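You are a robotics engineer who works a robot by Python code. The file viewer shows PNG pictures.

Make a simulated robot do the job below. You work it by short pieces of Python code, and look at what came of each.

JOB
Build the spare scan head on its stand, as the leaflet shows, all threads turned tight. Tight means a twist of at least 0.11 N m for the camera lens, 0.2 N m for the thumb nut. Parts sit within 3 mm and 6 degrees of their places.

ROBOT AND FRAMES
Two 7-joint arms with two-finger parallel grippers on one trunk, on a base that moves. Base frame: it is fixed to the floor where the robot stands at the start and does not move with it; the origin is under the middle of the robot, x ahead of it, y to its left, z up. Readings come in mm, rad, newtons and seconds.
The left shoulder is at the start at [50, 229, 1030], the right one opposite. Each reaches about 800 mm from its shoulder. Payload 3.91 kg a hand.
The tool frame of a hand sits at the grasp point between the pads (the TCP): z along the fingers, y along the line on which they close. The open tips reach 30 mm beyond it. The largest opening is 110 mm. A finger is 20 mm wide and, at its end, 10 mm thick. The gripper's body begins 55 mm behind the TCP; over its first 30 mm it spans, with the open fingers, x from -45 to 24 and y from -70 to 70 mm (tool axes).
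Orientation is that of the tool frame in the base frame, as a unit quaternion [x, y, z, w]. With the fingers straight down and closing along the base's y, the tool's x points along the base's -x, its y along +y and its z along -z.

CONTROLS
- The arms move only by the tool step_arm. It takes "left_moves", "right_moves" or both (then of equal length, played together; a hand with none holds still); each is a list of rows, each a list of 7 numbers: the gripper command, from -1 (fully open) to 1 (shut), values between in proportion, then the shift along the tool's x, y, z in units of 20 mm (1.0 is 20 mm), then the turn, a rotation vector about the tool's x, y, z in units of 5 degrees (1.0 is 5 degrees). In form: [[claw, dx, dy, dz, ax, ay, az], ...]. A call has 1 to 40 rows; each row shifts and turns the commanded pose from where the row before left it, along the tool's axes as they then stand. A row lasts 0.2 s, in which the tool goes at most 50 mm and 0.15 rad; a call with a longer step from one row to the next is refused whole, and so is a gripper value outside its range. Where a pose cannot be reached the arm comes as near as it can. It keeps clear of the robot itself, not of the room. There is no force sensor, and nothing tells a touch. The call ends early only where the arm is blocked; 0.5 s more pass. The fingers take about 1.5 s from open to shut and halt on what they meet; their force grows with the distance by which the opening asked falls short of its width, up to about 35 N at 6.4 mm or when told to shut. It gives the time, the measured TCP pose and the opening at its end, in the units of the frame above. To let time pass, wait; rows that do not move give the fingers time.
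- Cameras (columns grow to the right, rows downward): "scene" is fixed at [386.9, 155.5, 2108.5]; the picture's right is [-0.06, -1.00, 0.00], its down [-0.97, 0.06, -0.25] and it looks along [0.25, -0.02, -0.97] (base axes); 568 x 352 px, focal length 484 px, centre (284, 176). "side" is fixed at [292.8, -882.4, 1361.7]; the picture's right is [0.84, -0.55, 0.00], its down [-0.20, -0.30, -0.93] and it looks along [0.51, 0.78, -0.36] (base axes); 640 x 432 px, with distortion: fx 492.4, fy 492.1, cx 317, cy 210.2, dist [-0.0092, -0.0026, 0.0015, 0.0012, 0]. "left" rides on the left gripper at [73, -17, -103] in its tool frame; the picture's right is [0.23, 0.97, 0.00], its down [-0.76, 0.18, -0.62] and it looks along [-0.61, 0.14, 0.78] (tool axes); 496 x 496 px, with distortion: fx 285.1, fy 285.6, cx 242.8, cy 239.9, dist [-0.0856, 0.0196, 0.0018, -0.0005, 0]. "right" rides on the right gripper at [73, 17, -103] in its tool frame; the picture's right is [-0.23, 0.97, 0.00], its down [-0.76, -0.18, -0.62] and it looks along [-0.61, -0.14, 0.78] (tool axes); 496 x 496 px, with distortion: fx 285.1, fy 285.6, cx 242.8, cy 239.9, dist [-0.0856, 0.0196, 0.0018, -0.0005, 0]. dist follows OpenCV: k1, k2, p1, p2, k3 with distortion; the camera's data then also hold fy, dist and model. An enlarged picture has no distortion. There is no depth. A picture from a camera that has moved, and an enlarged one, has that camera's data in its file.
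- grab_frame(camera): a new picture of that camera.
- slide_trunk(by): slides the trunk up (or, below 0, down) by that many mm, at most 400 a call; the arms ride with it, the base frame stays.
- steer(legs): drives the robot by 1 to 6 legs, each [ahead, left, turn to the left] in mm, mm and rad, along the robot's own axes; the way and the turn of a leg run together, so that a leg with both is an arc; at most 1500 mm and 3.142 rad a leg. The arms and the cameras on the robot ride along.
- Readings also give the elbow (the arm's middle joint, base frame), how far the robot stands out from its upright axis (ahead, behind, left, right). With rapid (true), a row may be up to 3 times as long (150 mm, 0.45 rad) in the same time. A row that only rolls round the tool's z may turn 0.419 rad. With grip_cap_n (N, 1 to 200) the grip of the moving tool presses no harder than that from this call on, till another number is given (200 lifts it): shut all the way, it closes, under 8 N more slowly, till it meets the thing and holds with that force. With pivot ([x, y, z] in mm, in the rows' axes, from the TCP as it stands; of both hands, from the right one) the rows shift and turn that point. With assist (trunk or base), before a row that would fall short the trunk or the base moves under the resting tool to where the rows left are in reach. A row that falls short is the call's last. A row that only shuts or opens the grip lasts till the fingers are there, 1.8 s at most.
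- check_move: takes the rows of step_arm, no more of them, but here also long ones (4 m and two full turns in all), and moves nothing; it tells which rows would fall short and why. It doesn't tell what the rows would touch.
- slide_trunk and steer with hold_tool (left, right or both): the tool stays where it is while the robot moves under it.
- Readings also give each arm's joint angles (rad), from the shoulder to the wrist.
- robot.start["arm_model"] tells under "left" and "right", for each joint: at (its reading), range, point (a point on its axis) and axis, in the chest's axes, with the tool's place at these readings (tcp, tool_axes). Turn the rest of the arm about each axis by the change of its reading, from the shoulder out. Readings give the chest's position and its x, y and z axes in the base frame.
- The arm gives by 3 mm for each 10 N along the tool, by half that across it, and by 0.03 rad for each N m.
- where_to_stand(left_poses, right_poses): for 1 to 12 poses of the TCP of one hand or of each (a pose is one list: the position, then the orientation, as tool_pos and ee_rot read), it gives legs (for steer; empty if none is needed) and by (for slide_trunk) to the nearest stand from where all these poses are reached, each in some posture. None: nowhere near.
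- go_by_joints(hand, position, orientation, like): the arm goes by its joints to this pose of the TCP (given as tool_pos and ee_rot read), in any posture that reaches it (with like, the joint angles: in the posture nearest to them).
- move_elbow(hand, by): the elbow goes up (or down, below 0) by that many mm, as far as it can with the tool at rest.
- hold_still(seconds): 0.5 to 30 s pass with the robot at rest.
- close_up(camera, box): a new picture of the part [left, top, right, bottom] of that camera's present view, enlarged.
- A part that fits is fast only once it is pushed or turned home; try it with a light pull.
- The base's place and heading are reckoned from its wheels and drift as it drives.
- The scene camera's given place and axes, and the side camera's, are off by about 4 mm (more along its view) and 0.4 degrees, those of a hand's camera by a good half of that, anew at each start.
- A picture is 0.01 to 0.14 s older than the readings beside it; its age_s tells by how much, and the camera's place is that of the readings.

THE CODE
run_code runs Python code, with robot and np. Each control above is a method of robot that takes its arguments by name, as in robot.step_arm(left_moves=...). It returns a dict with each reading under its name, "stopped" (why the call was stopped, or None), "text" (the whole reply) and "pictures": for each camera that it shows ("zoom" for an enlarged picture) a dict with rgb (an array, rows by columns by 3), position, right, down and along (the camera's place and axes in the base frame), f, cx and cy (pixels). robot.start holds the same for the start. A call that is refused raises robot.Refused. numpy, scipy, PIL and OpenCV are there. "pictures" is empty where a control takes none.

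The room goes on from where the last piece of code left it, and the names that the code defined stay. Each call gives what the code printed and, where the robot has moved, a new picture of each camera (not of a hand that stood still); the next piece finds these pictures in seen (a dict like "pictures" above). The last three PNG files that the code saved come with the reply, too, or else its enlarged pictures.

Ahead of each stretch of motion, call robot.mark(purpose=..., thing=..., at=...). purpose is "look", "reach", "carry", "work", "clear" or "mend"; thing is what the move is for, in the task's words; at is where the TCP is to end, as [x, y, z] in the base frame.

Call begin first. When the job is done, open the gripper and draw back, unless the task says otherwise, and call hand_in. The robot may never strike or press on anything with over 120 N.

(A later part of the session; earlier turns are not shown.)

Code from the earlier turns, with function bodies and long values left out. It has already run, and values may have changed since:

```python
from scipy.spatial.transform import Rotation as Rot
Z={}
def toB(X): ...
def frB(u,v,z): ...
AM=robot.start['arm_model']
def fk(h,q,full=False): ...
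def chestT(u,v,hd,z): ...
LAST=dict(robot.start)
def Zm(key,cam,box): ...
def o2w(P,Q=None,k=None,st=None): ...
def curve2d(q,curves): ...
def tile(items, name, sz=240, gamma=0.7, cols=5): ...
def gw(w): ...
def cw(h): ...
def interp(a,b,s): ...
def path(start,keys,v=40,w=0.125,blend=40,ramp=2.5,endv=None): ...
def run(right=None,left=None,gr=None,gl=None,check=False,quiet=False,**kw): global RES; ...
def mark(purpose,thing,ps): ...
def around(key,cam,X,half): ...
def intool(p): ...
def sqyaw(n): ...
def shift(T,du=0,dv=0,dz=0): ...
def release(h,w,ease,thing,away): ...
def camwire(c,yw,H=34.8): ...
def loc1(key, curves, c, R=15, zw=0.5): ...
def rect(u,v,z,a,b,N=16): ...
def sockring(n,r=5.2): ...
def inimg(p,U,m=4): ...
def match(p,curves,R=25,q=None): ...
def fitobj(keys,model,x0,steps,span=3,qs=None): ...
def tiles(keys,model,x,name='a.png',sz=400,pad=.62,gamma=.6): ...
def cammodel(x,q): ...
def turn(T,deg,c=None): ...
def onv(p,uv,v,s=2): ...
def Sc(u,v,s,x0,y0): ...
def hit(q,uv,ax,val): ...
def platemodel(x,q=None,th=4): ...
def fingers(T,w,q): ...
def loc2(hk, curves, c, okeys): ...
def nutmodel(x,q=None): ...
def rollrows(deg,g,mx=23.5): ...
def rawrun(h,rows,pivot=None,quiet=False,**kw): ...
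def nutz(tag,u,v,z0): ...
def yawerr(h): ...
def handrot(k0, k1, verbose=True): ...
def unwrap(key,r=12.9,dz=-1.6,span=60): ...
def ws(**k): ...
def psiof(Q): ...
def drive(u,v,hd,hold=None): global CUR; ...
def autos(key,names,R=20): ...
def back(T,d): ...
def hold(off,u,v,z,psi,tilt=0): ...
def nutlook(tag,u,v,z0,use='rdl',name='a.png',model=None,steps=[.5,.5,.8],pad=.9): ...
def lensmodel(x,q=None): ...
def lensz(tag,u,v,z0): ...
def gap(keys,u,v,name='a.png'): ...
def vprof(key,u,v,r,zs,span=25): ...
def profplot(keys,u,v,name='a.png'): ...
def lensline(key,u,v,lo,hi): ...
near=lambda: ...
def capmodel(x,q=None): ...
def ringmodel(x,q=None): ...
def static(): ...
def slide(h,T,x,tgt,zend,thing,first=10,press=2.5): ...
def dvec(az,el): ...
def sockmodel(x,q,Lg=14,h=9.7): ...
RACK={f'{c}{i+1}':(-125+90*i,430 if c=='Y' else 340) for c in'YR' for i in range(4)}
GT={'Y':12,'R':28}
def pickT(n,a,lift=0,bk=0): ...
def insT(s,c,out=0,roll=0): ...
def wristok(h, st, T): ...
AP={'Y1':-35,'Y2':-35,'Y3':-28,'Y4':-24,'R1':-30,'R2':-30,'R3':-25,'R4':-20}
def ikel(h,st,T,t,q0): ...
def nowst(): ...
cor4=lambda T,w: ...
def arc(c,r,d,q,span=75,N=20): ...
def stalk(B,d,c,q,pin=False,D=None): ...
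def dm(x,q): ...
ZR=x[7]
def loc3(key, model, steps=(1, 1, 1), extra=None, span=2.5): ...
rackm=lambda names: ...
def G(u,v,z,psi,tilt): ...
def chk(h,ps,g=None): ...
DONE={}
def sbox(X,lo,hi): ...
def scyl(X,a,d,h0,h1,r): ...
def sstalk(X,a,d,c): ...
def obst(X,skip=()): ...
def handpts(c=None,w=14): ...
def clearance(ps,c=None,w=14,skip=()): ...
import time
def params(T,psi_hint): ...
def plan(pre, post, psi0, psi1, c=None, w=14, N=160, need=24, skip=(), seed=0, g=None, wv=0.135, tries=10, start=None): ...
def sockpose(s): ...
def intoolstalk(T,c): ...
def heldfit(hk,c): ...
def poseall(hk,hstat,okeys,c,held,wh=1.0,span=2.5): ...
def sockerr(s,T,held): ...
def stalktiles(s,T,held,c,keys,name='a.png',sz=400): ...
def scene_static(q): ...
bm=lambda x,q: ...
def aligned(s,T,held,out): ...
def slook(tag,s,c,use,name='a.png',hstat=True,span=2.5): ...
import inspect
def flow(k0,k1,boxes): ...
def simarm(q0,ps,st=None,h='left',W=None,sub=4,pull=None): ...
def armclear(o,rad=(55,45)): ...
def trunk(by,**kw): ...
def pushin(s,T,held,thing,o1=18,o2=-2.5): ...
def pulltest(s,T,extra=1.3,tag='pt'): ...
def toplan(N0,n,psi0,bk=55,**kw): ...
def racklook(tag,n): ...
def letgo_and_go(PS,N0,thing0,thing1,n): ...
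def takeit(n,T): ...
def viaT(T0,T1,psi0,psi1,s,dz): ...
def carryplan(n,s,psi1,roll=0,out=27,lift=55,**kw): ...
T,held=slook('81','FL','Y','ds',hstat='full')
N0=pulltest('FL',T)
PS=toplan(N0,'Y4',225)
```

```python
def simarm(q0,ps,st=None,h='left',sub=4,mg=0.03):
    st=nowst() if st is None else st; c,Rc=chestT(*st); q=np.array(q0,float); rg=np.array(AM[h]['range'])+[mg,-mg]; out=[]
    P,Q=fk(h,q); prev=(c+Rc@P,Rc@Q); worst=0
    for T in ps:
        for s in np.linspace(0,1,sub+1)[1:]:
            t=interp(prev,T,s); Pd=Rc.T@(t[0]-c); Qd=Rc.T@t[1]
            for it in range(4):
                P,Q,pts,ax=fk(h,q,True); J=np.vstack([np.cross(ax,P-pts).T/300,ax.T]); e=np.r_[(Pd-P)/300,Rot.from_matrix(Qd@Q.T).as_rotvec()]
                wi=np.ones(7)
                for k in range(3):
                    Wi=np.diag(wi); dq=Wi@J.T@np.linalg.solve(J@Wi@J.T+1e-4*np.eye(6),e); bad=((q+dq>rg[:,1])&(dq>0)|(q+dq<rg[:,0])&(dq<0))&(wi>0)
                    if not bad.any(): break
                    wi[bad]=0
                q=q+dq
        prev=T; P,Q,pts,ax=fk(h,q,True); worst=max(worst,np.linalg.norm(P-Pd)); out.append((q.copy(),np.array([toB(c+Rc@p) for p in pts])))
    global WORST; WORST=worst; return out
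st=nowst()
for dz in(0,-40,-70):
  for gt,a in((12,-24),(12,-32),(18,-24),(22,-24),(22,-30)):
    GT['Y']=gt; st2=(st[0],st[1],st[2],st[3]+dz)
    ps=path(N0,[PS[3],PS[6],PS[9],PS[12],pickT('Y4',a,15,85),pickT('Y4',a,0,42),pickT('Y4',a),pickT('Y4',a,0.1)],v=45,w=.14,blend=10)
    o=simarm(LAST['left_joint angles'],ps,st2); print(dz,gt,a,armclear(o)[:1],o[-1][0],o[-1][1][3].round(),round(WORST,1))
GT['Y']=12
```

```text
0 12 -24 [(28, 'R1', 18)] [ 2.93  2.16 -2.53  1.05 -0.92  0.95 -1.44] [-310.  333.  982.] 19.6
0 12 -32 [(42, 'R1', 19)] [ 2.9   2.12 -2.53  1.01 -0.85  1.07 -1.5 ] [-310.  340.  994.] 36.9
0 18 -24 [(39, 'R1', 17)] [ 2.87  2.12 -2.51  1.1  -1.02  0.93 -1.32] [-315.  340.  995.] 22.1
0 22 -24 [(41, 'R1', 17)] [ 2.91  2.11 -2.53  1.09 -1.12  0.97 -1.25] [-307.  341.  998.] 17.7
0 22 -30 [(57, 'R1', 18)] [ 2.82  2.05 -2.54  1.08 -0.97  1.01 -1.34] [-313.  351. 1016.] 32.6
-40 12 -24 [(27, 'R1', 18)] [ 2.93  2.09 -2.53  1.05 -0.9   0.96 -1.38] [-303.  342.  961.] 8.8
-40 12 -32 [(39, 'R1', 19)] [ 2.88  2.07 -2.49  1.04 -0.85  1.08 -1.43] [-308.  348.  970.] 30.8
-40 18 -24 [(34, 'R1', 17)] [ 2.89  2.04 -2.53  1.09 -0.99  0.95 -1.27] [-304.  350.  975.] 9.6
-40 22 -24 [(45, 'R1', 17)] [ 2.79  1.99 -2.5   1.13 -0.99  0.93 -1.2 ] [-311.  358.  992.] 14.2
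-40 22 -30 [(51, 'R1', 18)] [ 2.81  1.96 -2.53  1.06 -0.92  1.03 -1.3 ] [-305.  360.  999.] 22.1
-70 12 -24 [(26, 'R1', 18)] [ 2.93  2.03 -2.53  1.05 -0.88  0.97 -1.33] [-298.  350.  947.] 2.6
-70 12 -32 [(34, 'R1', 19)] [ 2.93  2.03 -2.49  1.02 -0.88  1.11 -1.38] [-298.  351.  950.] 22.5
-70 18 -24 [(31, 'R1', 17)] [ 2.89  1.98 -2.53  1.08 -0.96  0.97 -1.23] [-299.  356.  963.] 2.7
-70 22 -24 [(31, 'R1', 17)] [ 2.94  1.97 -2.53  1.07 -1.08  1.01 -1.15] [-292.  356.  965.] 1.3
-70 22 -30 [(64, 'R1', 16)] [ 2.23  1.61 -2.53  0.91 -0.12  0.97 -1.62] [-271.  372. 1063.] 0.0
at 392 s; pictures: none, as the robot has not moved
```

```python
GT['Y']=22
for a in(-22,-26):
  for roll in(20,30,40):
    T0=pickT('Y4',a,55); TN=insT('NL','Y',55)
    K=[back(N0,55),PS[6],PS[9],PS[12],pickT('Y4',a,15,85),pickT('Y4',a,0,42),pickT('Y4',a),T0,viaT(T0,TN,180+a,315,.3,60),viaT(T0,TN,180+a,315,.5,70),viaT(T0,TN,180+a,315,.75,50),insT('NL','Y',55,roll),insT('NL','Y',25,roll),insT('NL','Y',-3,roll)]
    ok=chk('left',K,gw(36)); ps=path(N0,K,blend=5); o=simarm(LAST['left_joint angles'],ps)
    print(a,roll,ok,o[-1][0],o[-1][1][3].round(),o[-1][1][5].round(),armclear(o)[:2],clearance([insT('NL','Y',25,roll),insT('NL','Y',0,roll),back(insT('NL','Y',0,roll),55)],None,36))
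```

```text
-22 20 (True, 14, 'every row is in reach') [ 1.82  1.92 -1.72  2.26 -1.17  1.38  2.97] [-367.  381. 1122.] [-104.  238. 1156.] [(58, 'R1', 18), (125, 'stalkFL', 0)] [(38, 'sockNL', 1)]
-22 30 (True, 14, 'every row is in reach') [ 2.16  1.93 -2.03  2.15 -1.09  1.51  2.97] [-354.  376. 1087.] [ -82.  260. 1141.] [(52, 'R1', 18), (125, 'stalkFL', 0)] [(38, 'sockNL', 1)]
-22 40 (True, 14, 'every row is in reach') [ 2.29  1.92 -2.19  2.04 -0.98  1.57  2.95] [-345.  374. 1076.] [ -63.  280. 1122.] [(53, 'R1', 18), (125, 'stalkFL', 0)] [(38, 'sockNL', 1)]
-26 20 (True, 14, 'every row is in reach') [ 1.83  1.92 -1.73  2.26 -1.18  1.38  2.97] [-367.  380. 1121.] [-104.  238. 1156.] [(55, 'R1', 19), (125, 'stalkFL', 0)] [(38, 'sockNL', 1)]
-26 30 (True, 14, 'every row is in reach') [ 2.16  1.93 -2.03  2.15 -1.09  1.51  2.97] [-354.  376. 1088.] [ -82.  260. 1141.] [(60, 'R1', 19), (125, 'stalkFL', 0)] [(38, 'sockNL', 1)]
-26 40 (True, 14, 'every row is in reach') [ 2.2   1.9  -2.13  2.04 -0.96  1.54  2.93] [-345.  376. 1087.] [ -63.  280. 1122.] [(60, 'R1', 19), (125, 'stalkFL', 0)] [(38, 'sockNL', 1)]
at 392 s; pictures: scene, side
```

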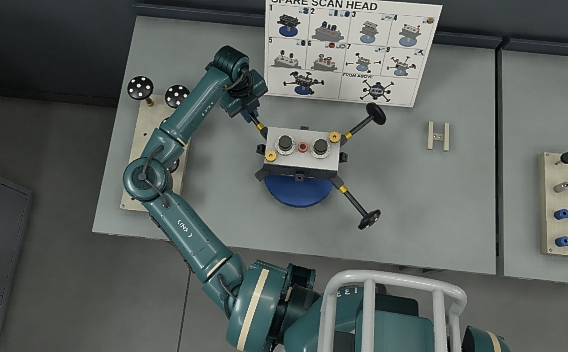

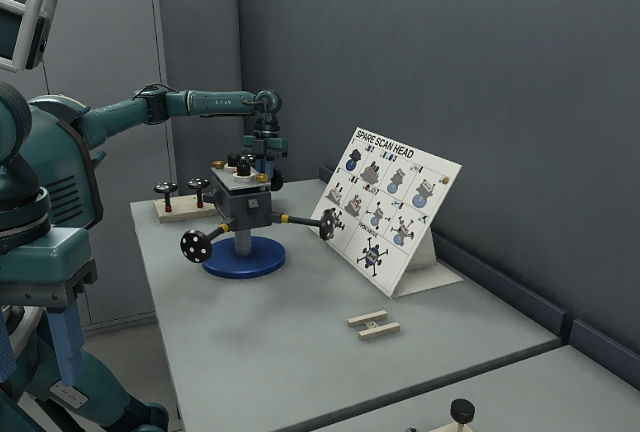

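```python
AP['Y4']=-23
PS=toplan(N0,'Y4',225)
print(chk('left',PS+path(PS[-1],[pickT('Y4',-23)],v=14),gw(36)))
```

```text
plan: try 0 rows 18 clear [(24, 'stalkFL', 0), (29, 'Y4', 12), (106, 'R3', 4)] 23s
[(9, 'stalkFL', 0), (16, 'Y4', 15), (106, 'R3', 6)]
arm [(71, 'R1', 17), (125, 'stalkFL', 0), (148, 'body', 1)] [ 2.74  2.03 -2.48  1.06 -0.92  0.97 -1.33] [-321.  356. 1025.]
[[ 101.  141. 1001.]
 [  85.  198. 1068.]
 [  61.  288. 1084.]
 [  53.  377. 1075.]
 [  53.  429. 1027.]
 [  69.  462.  956.]]
(True, 24, 'every row is in reach')
at 392 s; pictures: scene, side
```

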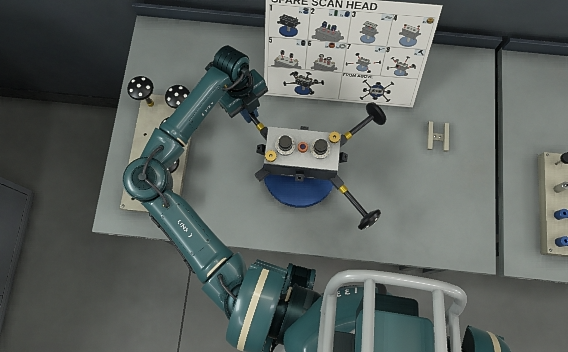

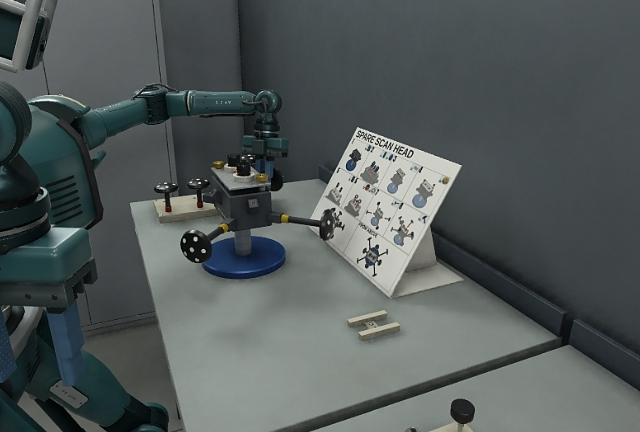

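```python
def toplan(N0,n,psi0,bk=55,lf=-8,pb=88,**kw):
    a=AP[n]; PS=plan([back(N0,bk)],[pickT(n,a,lf,pb),pickT(n,a,0,42)],psi0,180+a,None,36,g=gw(36),start=N0,**kw)
    if PS:
        print(clearance(PS,None,36)); o=simarm(LAST['left_joint angles'],PS); print('arm',armclear(o),o[-1][0],o[-1][1][3].round())
        print(np.array([toB(p[0]) for p in PS[::3]]).round())
    return PS
PS=toplan(N0,'Y4',225)
ok=chk('left',PS+path(PS[-1],[pickT('Y4',-23)],v=14),gw(36)); cl=clearance(PS[3:],None,36); print(ok,cl)
if ok[0] and cl[0][0]>=19:
    letgo_and_go(PS,N0,'long target stalk','long target stalk','Y4')
    T=racklook('82','Y4')
```

```text
plan: try 0 rows 18 clear [(24, 'stalkFL', 0), (28, 'Y4', 11), (108, 'R3', 6)] 19s
[(9, 'stalkFL', 0), (22, 'Y4', 17), (108, 'R3', 8)]
arm [(72, 'R1', 17), (125, 'stalkFL', 0), (148, 'body', 1), (182, 'lensL', 3)] [ 2.73  2.02 -2.49  1.06 -0.9   0.96 -1.33] [-321.  357. 1026.]
[[ 101.  141. 1001.]
 [  99.  183. 1067.]
 [  80.  246. 1095.]
 [  44.  344. 1077.]
 [  47.  407. 1013.]
 [  64.  462.  945.]]
(True, 24, 'every row is in reach') [(22, 'Y4', 14), (32, 'stalkFL', 0), (108, 'R3', 5)]
open 35.3
left t 397.4 uvz [ 92.61 454.38 935.8 ] err uvz [ 0.75  2.02 -0.43] rot [0.29 0.47 0.14] w 35.3 q [ 2.72  2.   -2.49  1.06 -0.89  0.96 -1.32]
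elbow [-318.48  359.94 1029.8 ]
loc3 l82 [-0.26 -0.46  0.52] [] 0.62 tool [ 92.69 453.79 937.11] cmd [ 91.86 452.36 936.23]
at 397 s; pictures: scene, left, side, a.png
```

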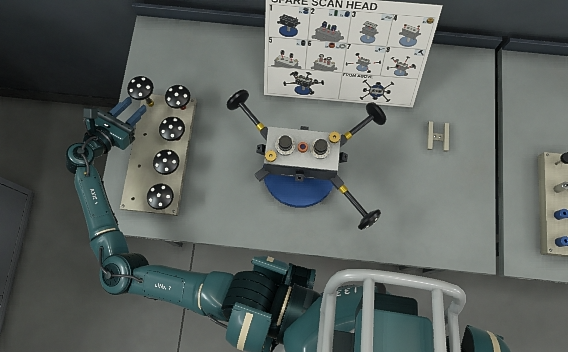

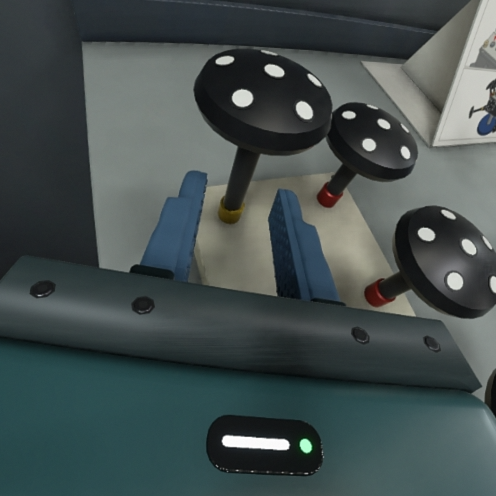

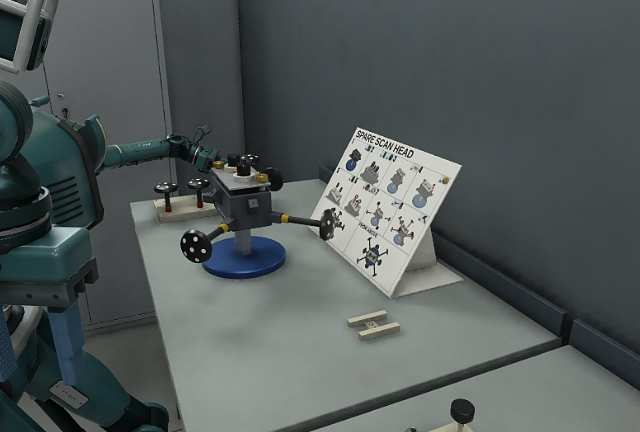

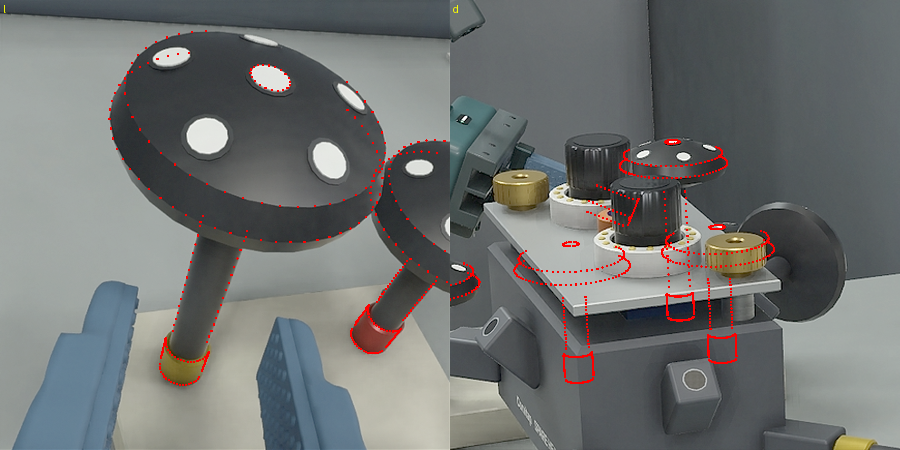

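```python
takeit('Y4',T)
Zm('l83h','left',[150,30,390,290]); held=heldfit('l83h','Y')
PS=carryplan('Y4','NL',315,roll=30,out=27)
if PS: print(chk('left',PS+[insT('NL','Y',10,30),insT('NL','Y',-4,30)],1))
```

```text
left t 402.2 uvz [126.21 437.5  920.5 ] err uvz [-1.5   0.35  0.  ] rot [ 0.41 -0.22  0.27] w 12.6 q [ 1.35  1.57 -1.98  0.99  0.33  0.78 -1.92]
held [-0.4  -0.02  0.82 -0.1  -0.08] 0.4
plan: try 0 rows 29 clear [(25, 'R1', 20), (28, 'R2', 8), (31, 'R3', 4), (39, 'R4', 0)] 32s
[(-8, 'rack', 0), (11, 'sockNL', 28), (25, 'R1', 22), (28, 'R2', 10)]
arm [(88, 'R2', 0), (133, 'R1', 4), (193, 'nutL', 22)] [ 0.13  2.37 -0.82  2.16 -0.16  0.91  2.01] [-314.  296. 1356.]
[[ 128.  437.  928.]
 [  93.  425. 1001.]
 [  42.  405. 1036.]
 [  18.  381. 1044.]
 [   3.  358. 1043.]
 [ -12.  332. 1040.]
 [ -34.  302. 1032.]
 [ -68.  262. 1017.]
 [-106.  221. 1001.]
 [-121.  174.  989.]]
(True, 31, 'every row is in reach')
at 402 s; pictures: scene, left, side, 684_zoom.png
```

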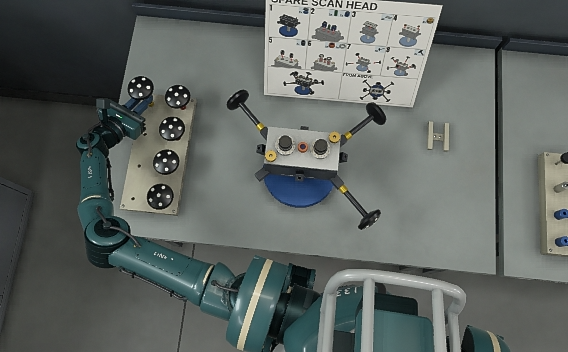

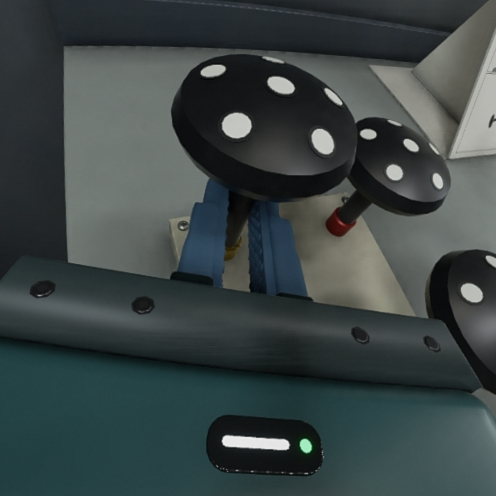

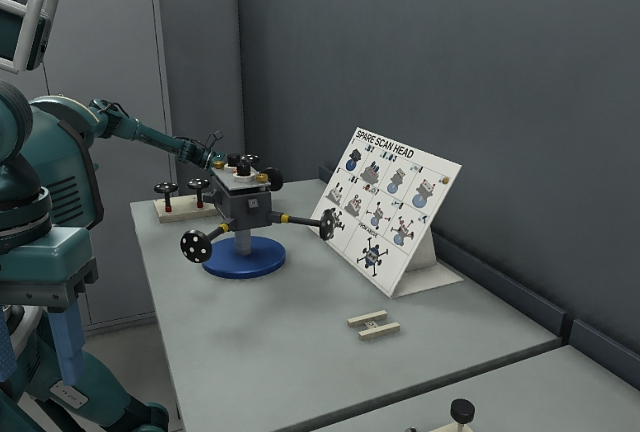

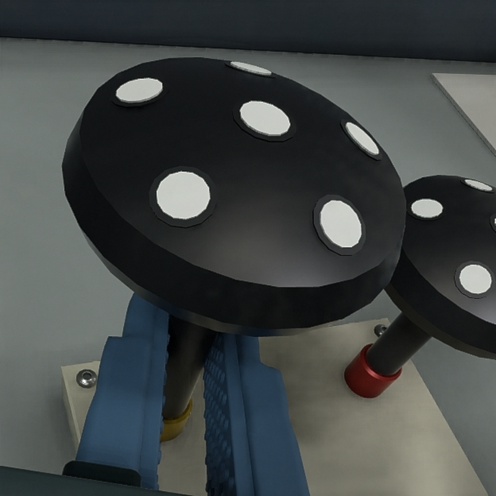

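```python
mark('carry','long target stalk',PS[-1])
r=run(left=PS,gl=1)
print(toB(o2w(np.array(LAST['left_elbow']))))
src=inspect.getsource(slook).replace("[160,40,370,290] if c=='Y'","[150,40,390,290] if c=='Y'"); exec(src)
T,held=slook('84','NL','Y','ds',hstat='full',span=3)
```

```text
left t 408.6 uvz [-113.68  167.56  987.2 ] err uvz [ 1.81 -1.04 -1.56] rot [ 0.12 -0.04  0.56] w 12.6 q [ 0.31  2.26 -0.85  2.17 -0.37  0.95  2.23]
[-338.31  325.82 1319.4 ]
held [-0.81 -0.17  0.88 -0.08  0.02] 0.4
pose [-1.5   0.3  -0.36] [-0.03  0.01 -0.04] [0.19 0.45 0.44]
collar out 25.34; tip side 0.52 up -2.42; lean side 0.42 up 0.11 deg
at 409 s; pictures: scene, left, side, a.png
```

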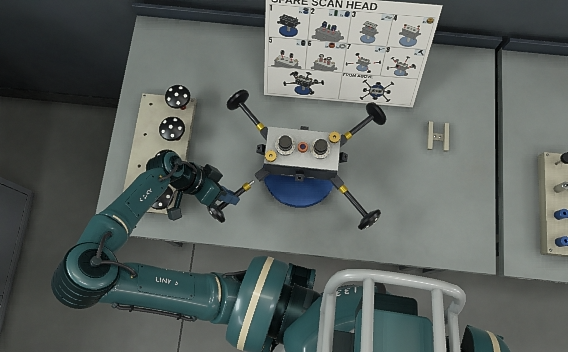

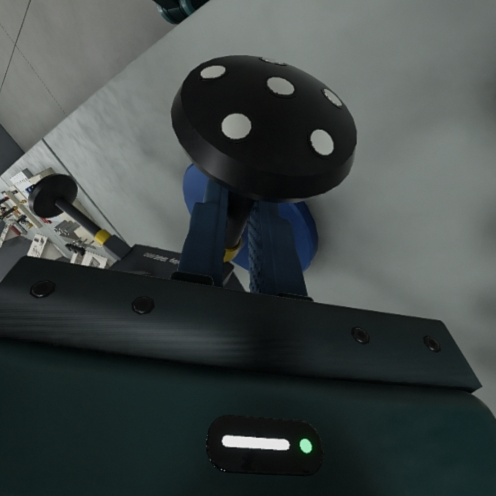

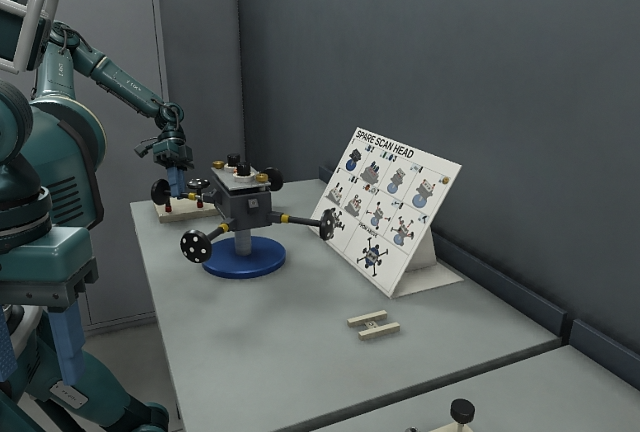

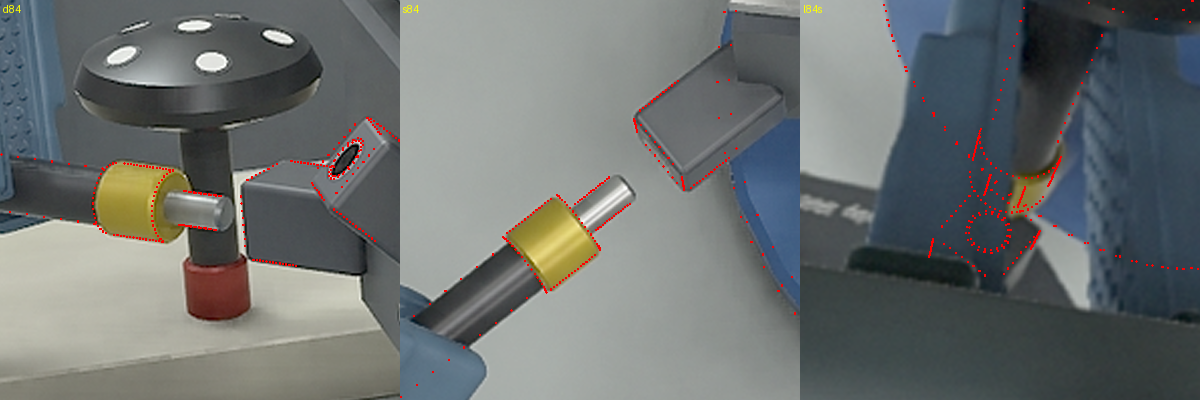

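```python
pushin('NL',T,held,'long target stalk',o1=17.5,o2=-2.6)
T,held=slook('85','NL','Y','ds',hstat='full')
```

```text
(True, 10, 'every row is in reach')
left t 410.8 uvz [-96.12 150.73 990.2 ] err uvz [-1.38  2.06  0.77] rot [ 0.21  0.14 -0.19] w 12.6 q [ 0.25  2.2  -0.73  2.15 -0.4   0.93  2.33]
load mm 2.430464709564781
held [-0.77  0.15  0.64  0.14 -0.29] 0.41
pose [-1.11 -0.04 -0.63] [-0.03 -0.04 -0.01] [0.19 0.37 0.37]
collar out 1.10; tip side -0.37 up -0.21; lean side 0.26 up 0.18 deg
at 411 s; pictures: scene, left, side, a.png
```

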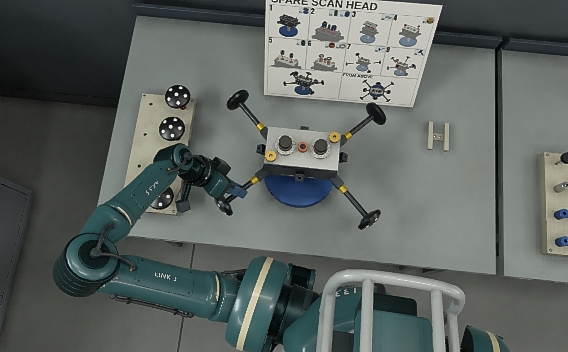

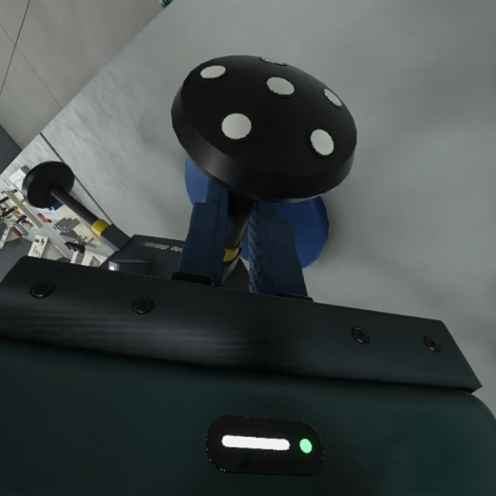

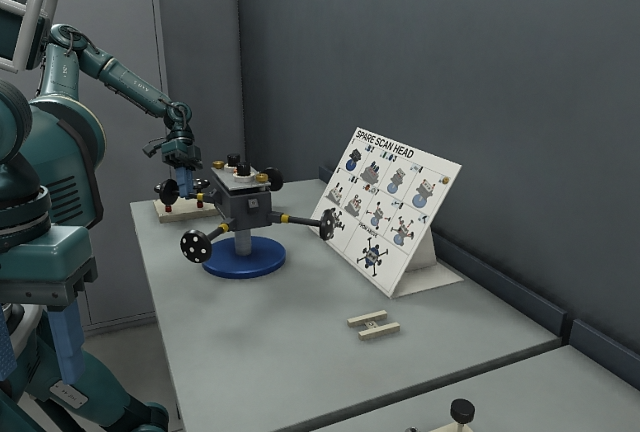

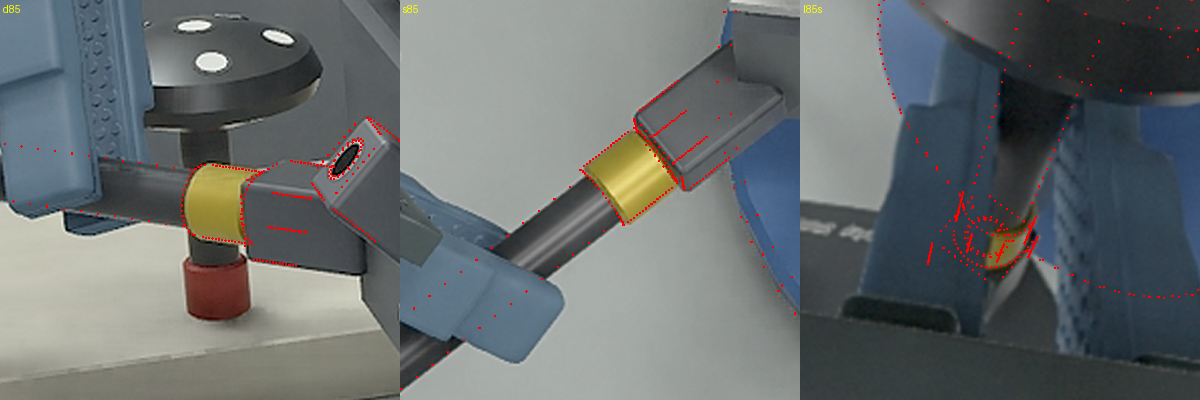

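```python
N0=pulltest('NL',T)
DONE['NL']='Y'
for s in('R','B','F','L'):
    print(s,clearance([insT(s,'R',28),insT(s,'R',-2)],None,14),'|',clearance([insT(s,'R',0),back(insT(s,'R',0),50)],None,30))
for n in('R1','R2','R3','R4'):
    print(n,clearance([pickT(n,AP[n],0,42),pickT(n,AP[n])],None,36,skip=[m for m in('R1','R2','R3','R4') if m<n]))
PS=toplan(N0,'R1',315)
```

```text
load was 3.58 mm; pulled to 1.30 mm; hand moved 0.00 mm
R [(11, 'lensR', 1)] | [(13, 'lensR', 0), (24, 'nutR', 0)]
B [(13, 'lensR', 1), (27, 'lensL', 0)] | [(15, 'lensR', 0), (27, 'body', 0)]
F [(13, 'lensR', 1), (42, 'lensL', 0)] | [(15, 'lensR', 0), (27, 'body', 0)]
L [(11, 'lensL', 1)] | [(13, 'lensL', 0), (24, 'nutL', 0)]
R1 [(5, 'R1', 1)]
R2 [(5, 'R2', 1)]
R3 [(5, 'R3', 1)]
R4 [(5, 'R4', 1)]
no plan [(24, 'R1', 23), (25, 'stalkNL', 0)] left hand would fall short: row 16, 17, 18, 19, 20, 21, 22, 23, 24, 25, 26, 27, 28 (row 16: joint 4 at its end (1 is at the shoulder); short by 12.0 m
at 412 s; pictures: scene, side
```

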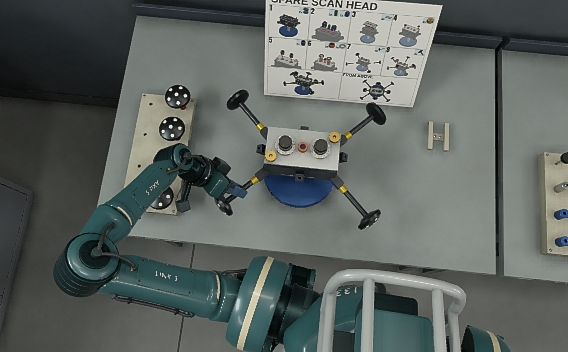

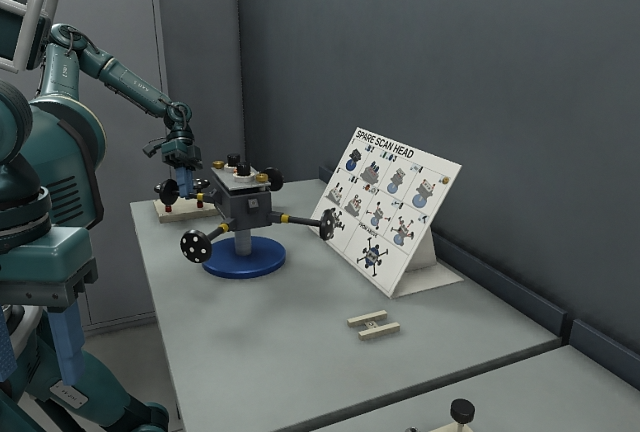

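```python
def shoulder():
    c,Rc=chestT(*nowst()); return c+Rc@np.array([50,229.,0])
def plan(pre,post,psi0,psi1,c=None,w=14,N=160,need=24,skip=(),seed=0,g=None,wv=0.135,tries=10,start=None,tmax=40):
    a=params(pre[-1],psi0); b=params(post[0],psi1); rng=np.random.default_rng(seed); C=[]; t0=time.time(); st=cw('left') if start is None else start; S0=shoulder()
    def ev(x):
        K=[G(*(a+(b-a)*s+d)) for s,d in((0.28,x[0]),(0.7,x[1]))]
        ps=path(st,pre+K+post,blend=45,w=wv)
        mid=[p for p in ps if np.linalg.norm(p[0]-st[0])>55 and np.linalg.norm(p[0]-post[-1][0])>35]
        cl=clearance(mid,c,w,skip); L=sum(np.linalg.norm(p[0]-q[0]) for p,q in zip(ps,ps[1:]))
        D=np.array([np.linalg.norm(p[0]-190*p[1][:,2]-S0) for p in ps])
        return len(ps)+L/100+0.8*max(0,need-cl[0][0])+0.2*max(0,265-D.min())+0.2*max(0,D.max()-585),x,ps,cl
    sg=np.array([50,50,45,12,12.])
    for i in range(N):
        if i<N//3 or not C: x=rng.normal(size=(2,5))*sg+[0,0,70,0,0]
        else: C.sort(key=lambda e:e[0]); x=C[rng.integers(min(5,len(C)))][1]+rng.normal(size=(2,5))*sg*.35
        C.append(ev(x))
        if time.time()-t0>tmax: break
    C.sort(key=lambda e:e[0]); txt=''
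    for j,e in enumerate(C[:tries]+C[tries:80:5]):
        if e[3][0][0]<need-9: continue
        ok,n,txt=chk('left',e[2],g)
        if ok: print('plan: try',j,'rows',n,'clear',e[3],'%.0fs'%(time.time()-t0)); return e[2]
    print('no plan',C[0][3],txt); return None
PS=toplan(N0,'R1',315,N=220)
```

```text
no plan [(24, 'R1', 24), (26, 'stalkNL', 0)] left hand would fall short: row 24, 25, 26, 27, 28, 29 (row 24: joint 2, 6 at its end (1 is at the shoulder); short by 16.0 mm and 0.07 rad; another p
at 412 s; pictures: scene, side
```

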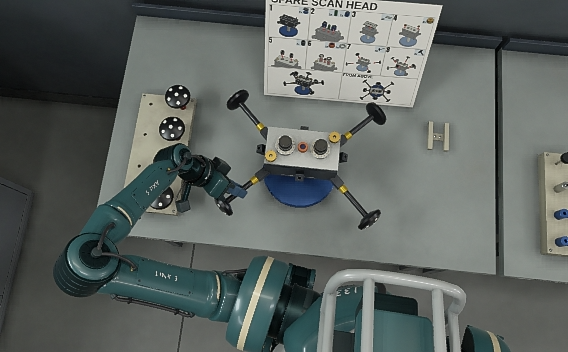

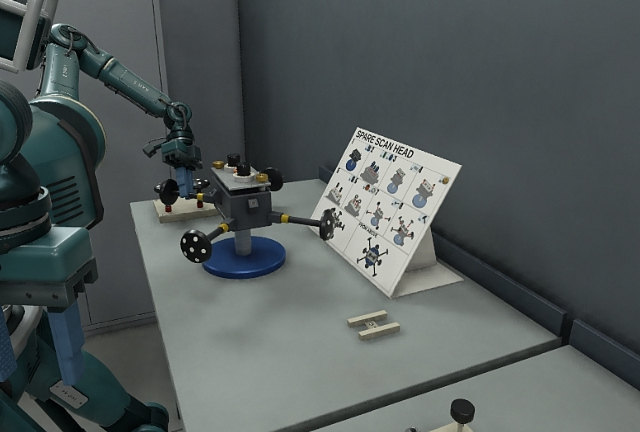

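```python
q=LAST['left_joint angles']; rg=np.array(AM['left']['range']); t0=time.time()
for n in('R1','R2'):
  for a in(-15,-30,-45,-60,-75,-90):
    T0=back(N0,55); T1=pickT(n,a,-8,88); pa=params(T0,315); pb=params(T1,180+a)
    K=[T0,G(*(pa+(pb-pa)*.3+[50,50,60,0,0])),G(*(pa+(pb-pa)*.7+[40,50,80,0,0])),T1,pickT(n,a,0,42),pickT(n,a)]
    ps=path(N0,K,v=48,w=.145); o=simarm(q,ps); ok=chk('left',ps,gw(36))
    print(n,a,len(ps),o[-1][0],o[-1][1][3].round(),round(WORST),ok[0],ok[2][28:110] if not ok[0] else '',clearance([pickT(n,a,0,88),pickT(n,a)],None,36,skip=(n,))[:1],armclear(o)[:1])
```

```text
R1 -15 27 [ 2.36  2.53 -1.54  2.51 -1.9   1.71  0.07] [-474.  297.  972.] 144 False row 20, 21, 22, 23, 24, 25 (row 20: joint 2 at its end (1 is at the shoulder); sho [(19, 'rack', 1)] [(116, 'stalkNL', 0)]
R1 -30 28 [ 1.36  2.38 -2.07  1.86 -0.05  0.72 -2.04] [-503.  338. 1180.] 88 False row 21, 22, 23, 24, 25, 26 (row 21: joint 2 at its end (1 is at the shoulder); sho [(19, 'rack', 1)] [(105, 'R1', 27)]
R1 -45 30 [ 1.04  2.16 -1.98  1.68  0.2   1.01 -2.32] [-426.  363. 1218.] 43 False row 23, 24, 25, 26, 27, 28, 29, 30 (row 23: joint 2 at its end (1 is at the should [(19, 'rack', 1)] [(102, 'table', 29)]
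R1 -60 32 [ 2.03  2.32 -2.06  1.5  -0.78  1.48 -1.7 ] [-467.  342. 1049.] 0 True  [(19, 'rack', 1)] [(98, 'table', 31)]
R1 -75 33 [ 1.95  2.12 -2.15  1.34 -0.67  1.63 -1.93] [-418.  367. 1081.] 0 True  [(19, 'rack', 1)] [(92, 'rack', 32)]
R1 -90 35 [ 1.75  1.88 -2.19  1.19 -0.53  1.74 -2.19] [-358.  381. 1120.] 0 True  [(19, 'rack', 1)] [(93, 'rack', 34)]
R2 -15 27 [ 0.89  2.11 -1.83  1.95 -2.08 -0.47  0.38] [-400.  366. 1230.] 0 True  [(-20, 'R1', 1)] [(29, 'R1', 26)]
R2 -30 28 [ 2.04  2.37 -2.12  1.76 -0.91  0.83 -1.28] [-476.  334. 1040.] 0 True  [(-8, 'R1', 0)] [(42, 'R1', 27)]
R2 -45 30 [ 2.05  2.21 -2.15  1.55 -0.73  1.09 -1.53] [-437.  356. 1056.] 0 True  [(0, 'R1', 0)] [(60, 'R1', 29)]
R2 -60 32 [ 1.97  2.   -2.22  1.33 -0.53  1.31 -1.79] [-384.  375. 1090.] 0 True  [(8, 'R1', 1)] [(81, 'R1', 31)]
R2 -75 33 [ 1.69  1.73 -2.22  1.1  -0.28  1.52 -2.09] [-313.  380. 1129.] 0 True  [(8, 'R1', 1)] [(90, 'rack', 32)]
R2 -90 35 [ 1.64  1.51 -2.34  0.86 -0.2   1.76 -2.3 ] [-249.  366. 1133.] 10 False row 32 (row 32: joint 6 at its end (1 is at the shoulder); short by 7.0 mm and 0.0 [(19, 'rack', 1)] [(93, 'rack', 34)]
at 412 s; pictures: scene, side
```

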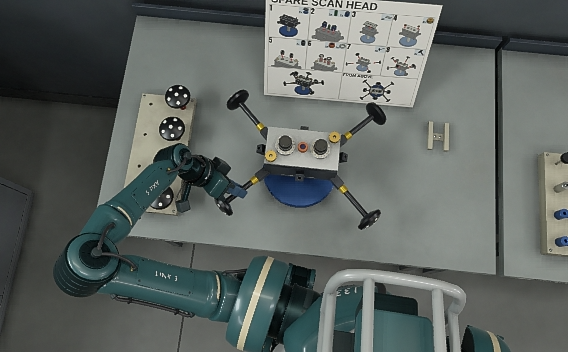

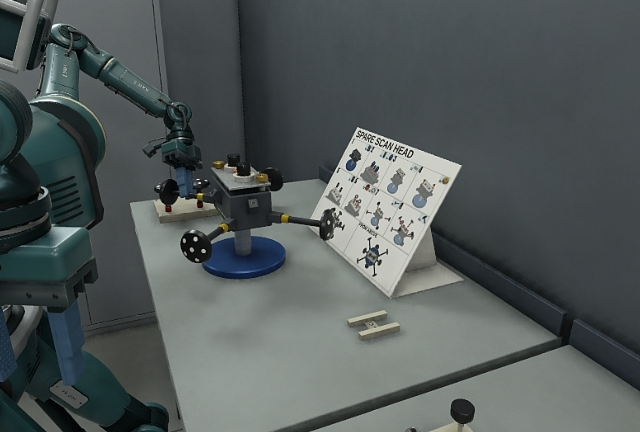

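```python
AP['R1']=-66
PS=toplan(N0,'R1',315,N=220,lf=-5,pb=85,wv=.145)
if PS: print(chk('left',PS+path(PS[-1],[pickT('R1',-66)],v=14),gw(36)))
```

```text
plan: try 0 rows 31 clear [(25, 'R1', 24), (25, 'stalkNL', 0)] 40s
[(4, 'R1', 29), (10, 'stalkNL', 0)]
arm [(115, 'stalkNL', 0), (118, 'table', 30), (186, 'nutL', 5), (197, 'R1', 26)] [ 2.11  2.26 -2.    1.32 -0.83  1.73 -1.75] [-444.  349. 1044.]
[[ -97.  156.  996.]
 [ -86.  180. 1045.]
 [ -74.  178. 1065.]
 [ -74.  192. 1078.]
 [ -87.  224. 1086.]
 [-104.  262. 1092.]
 [-120.  299. 1099.]
 [-137.  337. 1102.]
 [-151.  376. 1066.]
 [-160.  411.  974.]
 [-147.  390.  925.]]
(True, 37, 'every row is in reach')
at 412 s; pictures: scene, side
```

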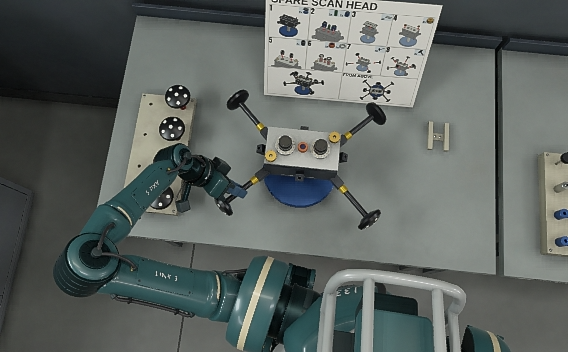

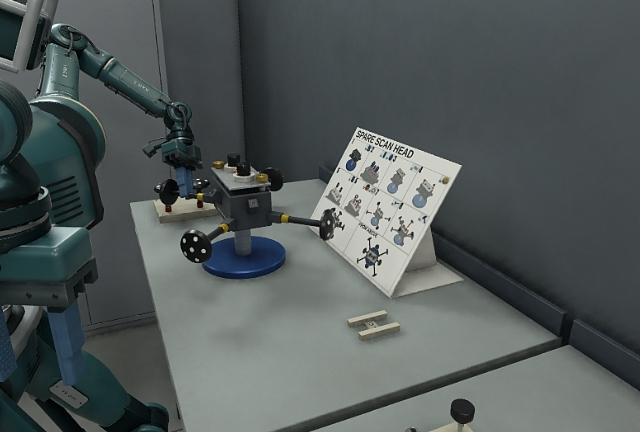

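```python
def hov(n): return pickT(n,AP[n],-17,50)
def toplan(N0,n,psi0,bk=55,**kw):
    a=AP[n]; PS=plan([back(N0,bk)],[pickT(n,a,-20,92),hov(n)],psi0,180+a,None,36,g=gw(36),start=N0,**kw)
    if PS:
        print(clearance(PS,None,36)); o=simarm(LAST['left_joint angles'],PS); print('arm',armclear(o),o[-1][0],o[-1][1][3].round())
        print(np.array([toB(p[0]) for p in PS[::3]]).round()); ps=path(PS[-1],[pickT(n,a)],v=14); print(chk('left',PS+ps[1::2]+ps[-1:],gw(36)),clearance(ps,None,36))
    return PS
PS=toplan(N0,'R1',315,N=220,wv=.145)
```

```text
plan: try 0 rows 31 clear [(25, 'R1', 22), (29, 'stalkNL', 0)] 40s
[(10, 'stalkNL', 0), (18, 'R1', 29)]
arm [(106, 'table', 30), (115, 'stalkNL', 0), (175, 'R1', 26), (186, 'nutL', 5)] [ 2.44  2.35 -1.95  1.26 -1.12  1.93 -1.66] [-420.  327.  984.]
[[ -97.  156.  996.]
 [-100.  168. 1052.]
 [-108.  149. 1081.]
 [-121.  156. 1094.]
 [-139.  212. 1079.]
 [-157.  274. 1061.]
 [-176.  336. 1042.]
 [-185.  384. 1016.]
 [-178.  406.  981.]
 [-168.  421.  942.]
 [-150.  396.  912.]]
(True, 35, 'every row is in reach') [(5, 'R1', 3)]
at 412 s; pictures: scene, side
```

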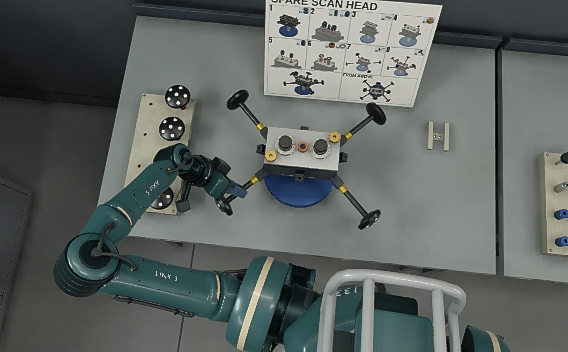

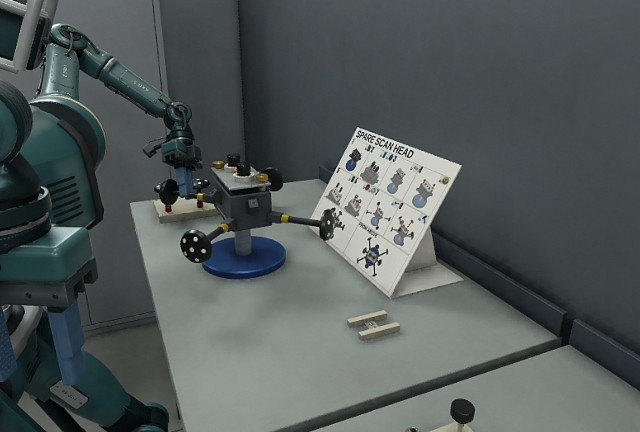

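```python
letgo_and_go(PS,N0,'long target stalk','short target stalk','R1')
T=racklook('86','R1')
```

```text
open 35.6
left t 419.2 uvz [-149.    395.69  912.6 ] err uvz [ 1.31 -0.68  0.73] rot [ 0.06  0.14 -0.34] w 35.6 q [ 2.13  2.25 -2.03  1.26 -0.85  1.74 -1.78]
elbow [-436.93  351.15 1040.2 ]
loc3 l86 [-0.33 -0.22  0.07] [] 0.65 tool [-149.01  395.63  912.46] cmd [-150.32  396.37  911.87]
at 419 s; pictures: scene, left, side, a.png
```

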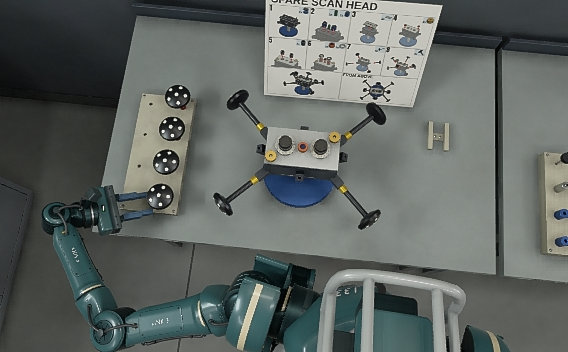

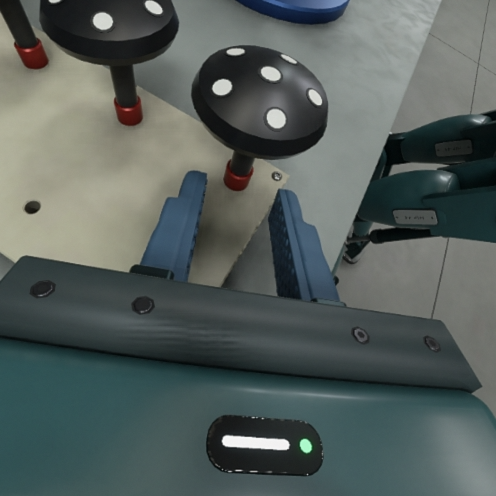

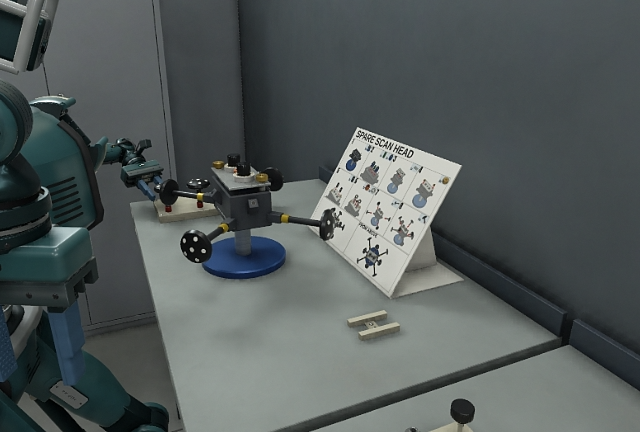

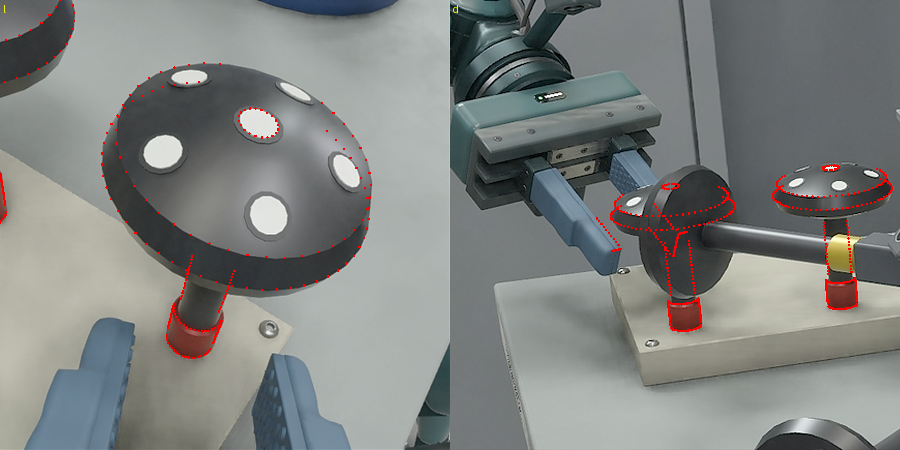

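```python
takeit('R1',T)
Zm('l87h','left',[140,70,400,330]); held=heldfit('l87h','R')
around('d87','side',frB(*RACK['R1'],ZR+45),30)
q=intool(Z['l87h']); U=curve2d(q,stalk(*held,'R',q))[0]; sh=Z['l87h']['rgb'].shape; s2=Z['d87']['rgb'].shape
tile([(Z['l87h'],'l',[U],np.array(sh[1::-1])/2,sh[0]/2),(Z['d87'],'d',[],np.array(s2[1::-1])/2,s2[0]/2)],'a.png',500,.6)
```

```text
left t 421.3 uvz [-132.34  355.45  907.9 ] err uvz [ 0.02 -0.59  2.51] rot [ 0.13  0.06 -0.2 ] w 12.4 q [ 2.13  2.29 -2.07  1.44 -0.85  1.62 -1.71]
held [-1.54 -0.2  -0.11  0.12  0.02] 0.35
at 421 s; pictures: scene, left, side, a.png
```

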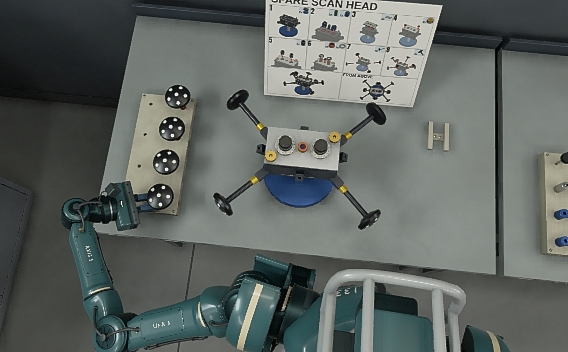

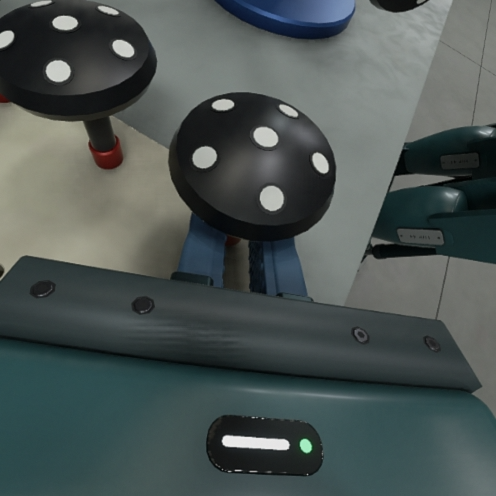

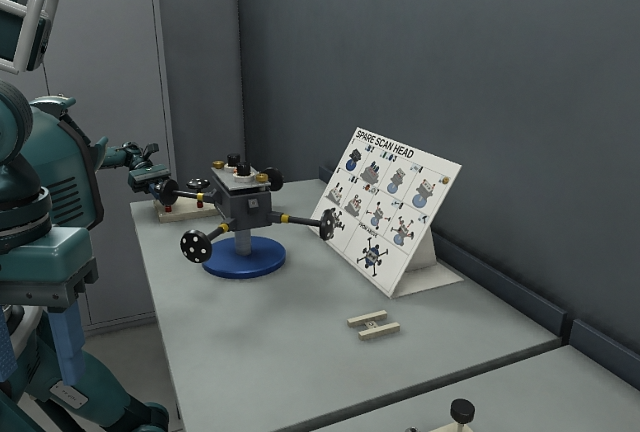

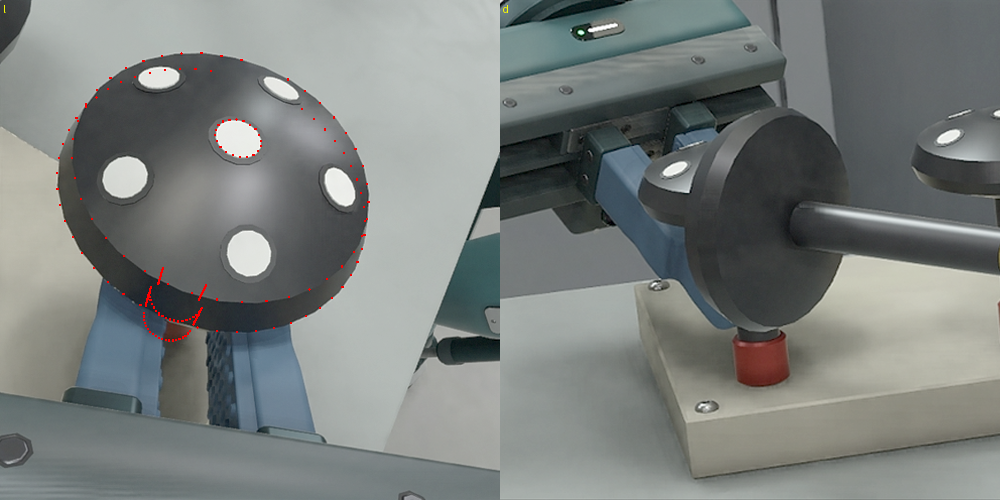

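```python
PS=carryplan('R1','R',90,out=27)
```

```text
plan: try 0 rows 20 clear [(25, 'lensR', 12), (26, 'body', 14), (27, 'nutL', 9), (30, 'stalkNL', 4)] 36s
[(-8, 'rack', 0), (11, 'sockR', 19), (25, 'lensR', 14), (26, 'body', 16)]
arm [(101, 'rack', 0), (107, 'lensL', 19), (143, 'stalkNL', 16), (166, 'R2', 3)] [ 1.83  0.71 -1.52  1.85 -1.26  1.44 -0.19] [ -74.  203. 1208.]
[[-132.  356.  913.]
 [-125.  313.  996.]
 [-109.  225. 1067.]
 [ -88.  126. 1117.]
 [ -61.   16. 1137.]
 [ -32.  -92. 1146.]
 [   0. -145. 1084.]]
at 421 s; pictures: scene, side
```

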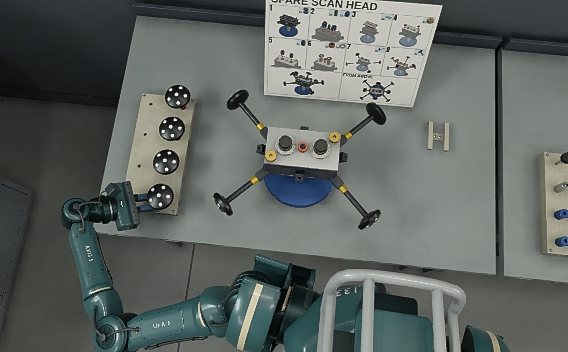

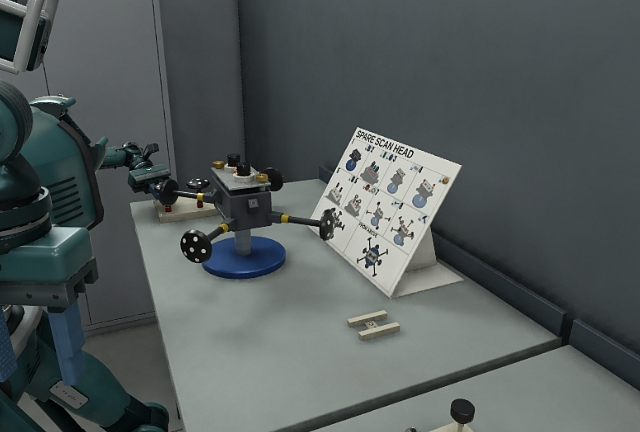

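```python
mark('carry','short target stalk',PS[-1])
r=run(left=PS,gl=1)
print(toB(o2w(np.array(LAST['left_elbow']))))
src=src.replace("[140,70,380,310]","[140,70,400,330]"); exec(src)
T,held=slook('88','R','R','ds',hstat='full',span=3)
```

```text
left t 425.9 uvz [  -0.73 -138.99 1077.1 ] err uvz [-0.73  0.29 -1.25] rot [ 0.44 -0.09 -0.26] w 12.4 q [ 1.83  0.71 -1.52  1.85 -1.26  1.44 -0.19]
[ -72.62  203.96 1209.5 ]
held [-1.46 -0.14 -0.26  0.17 -0.07] 0.34
pose [-1.47 -0.28 -1.14] [-0.12  0.08 -0.01] [0.14 0.38 0.28]
collar out 24.23; tip side -2.27 up -1.05; lean side -0.05 up -0.49 deg
at 426 s; pictures: scene, left, side, a.png
```

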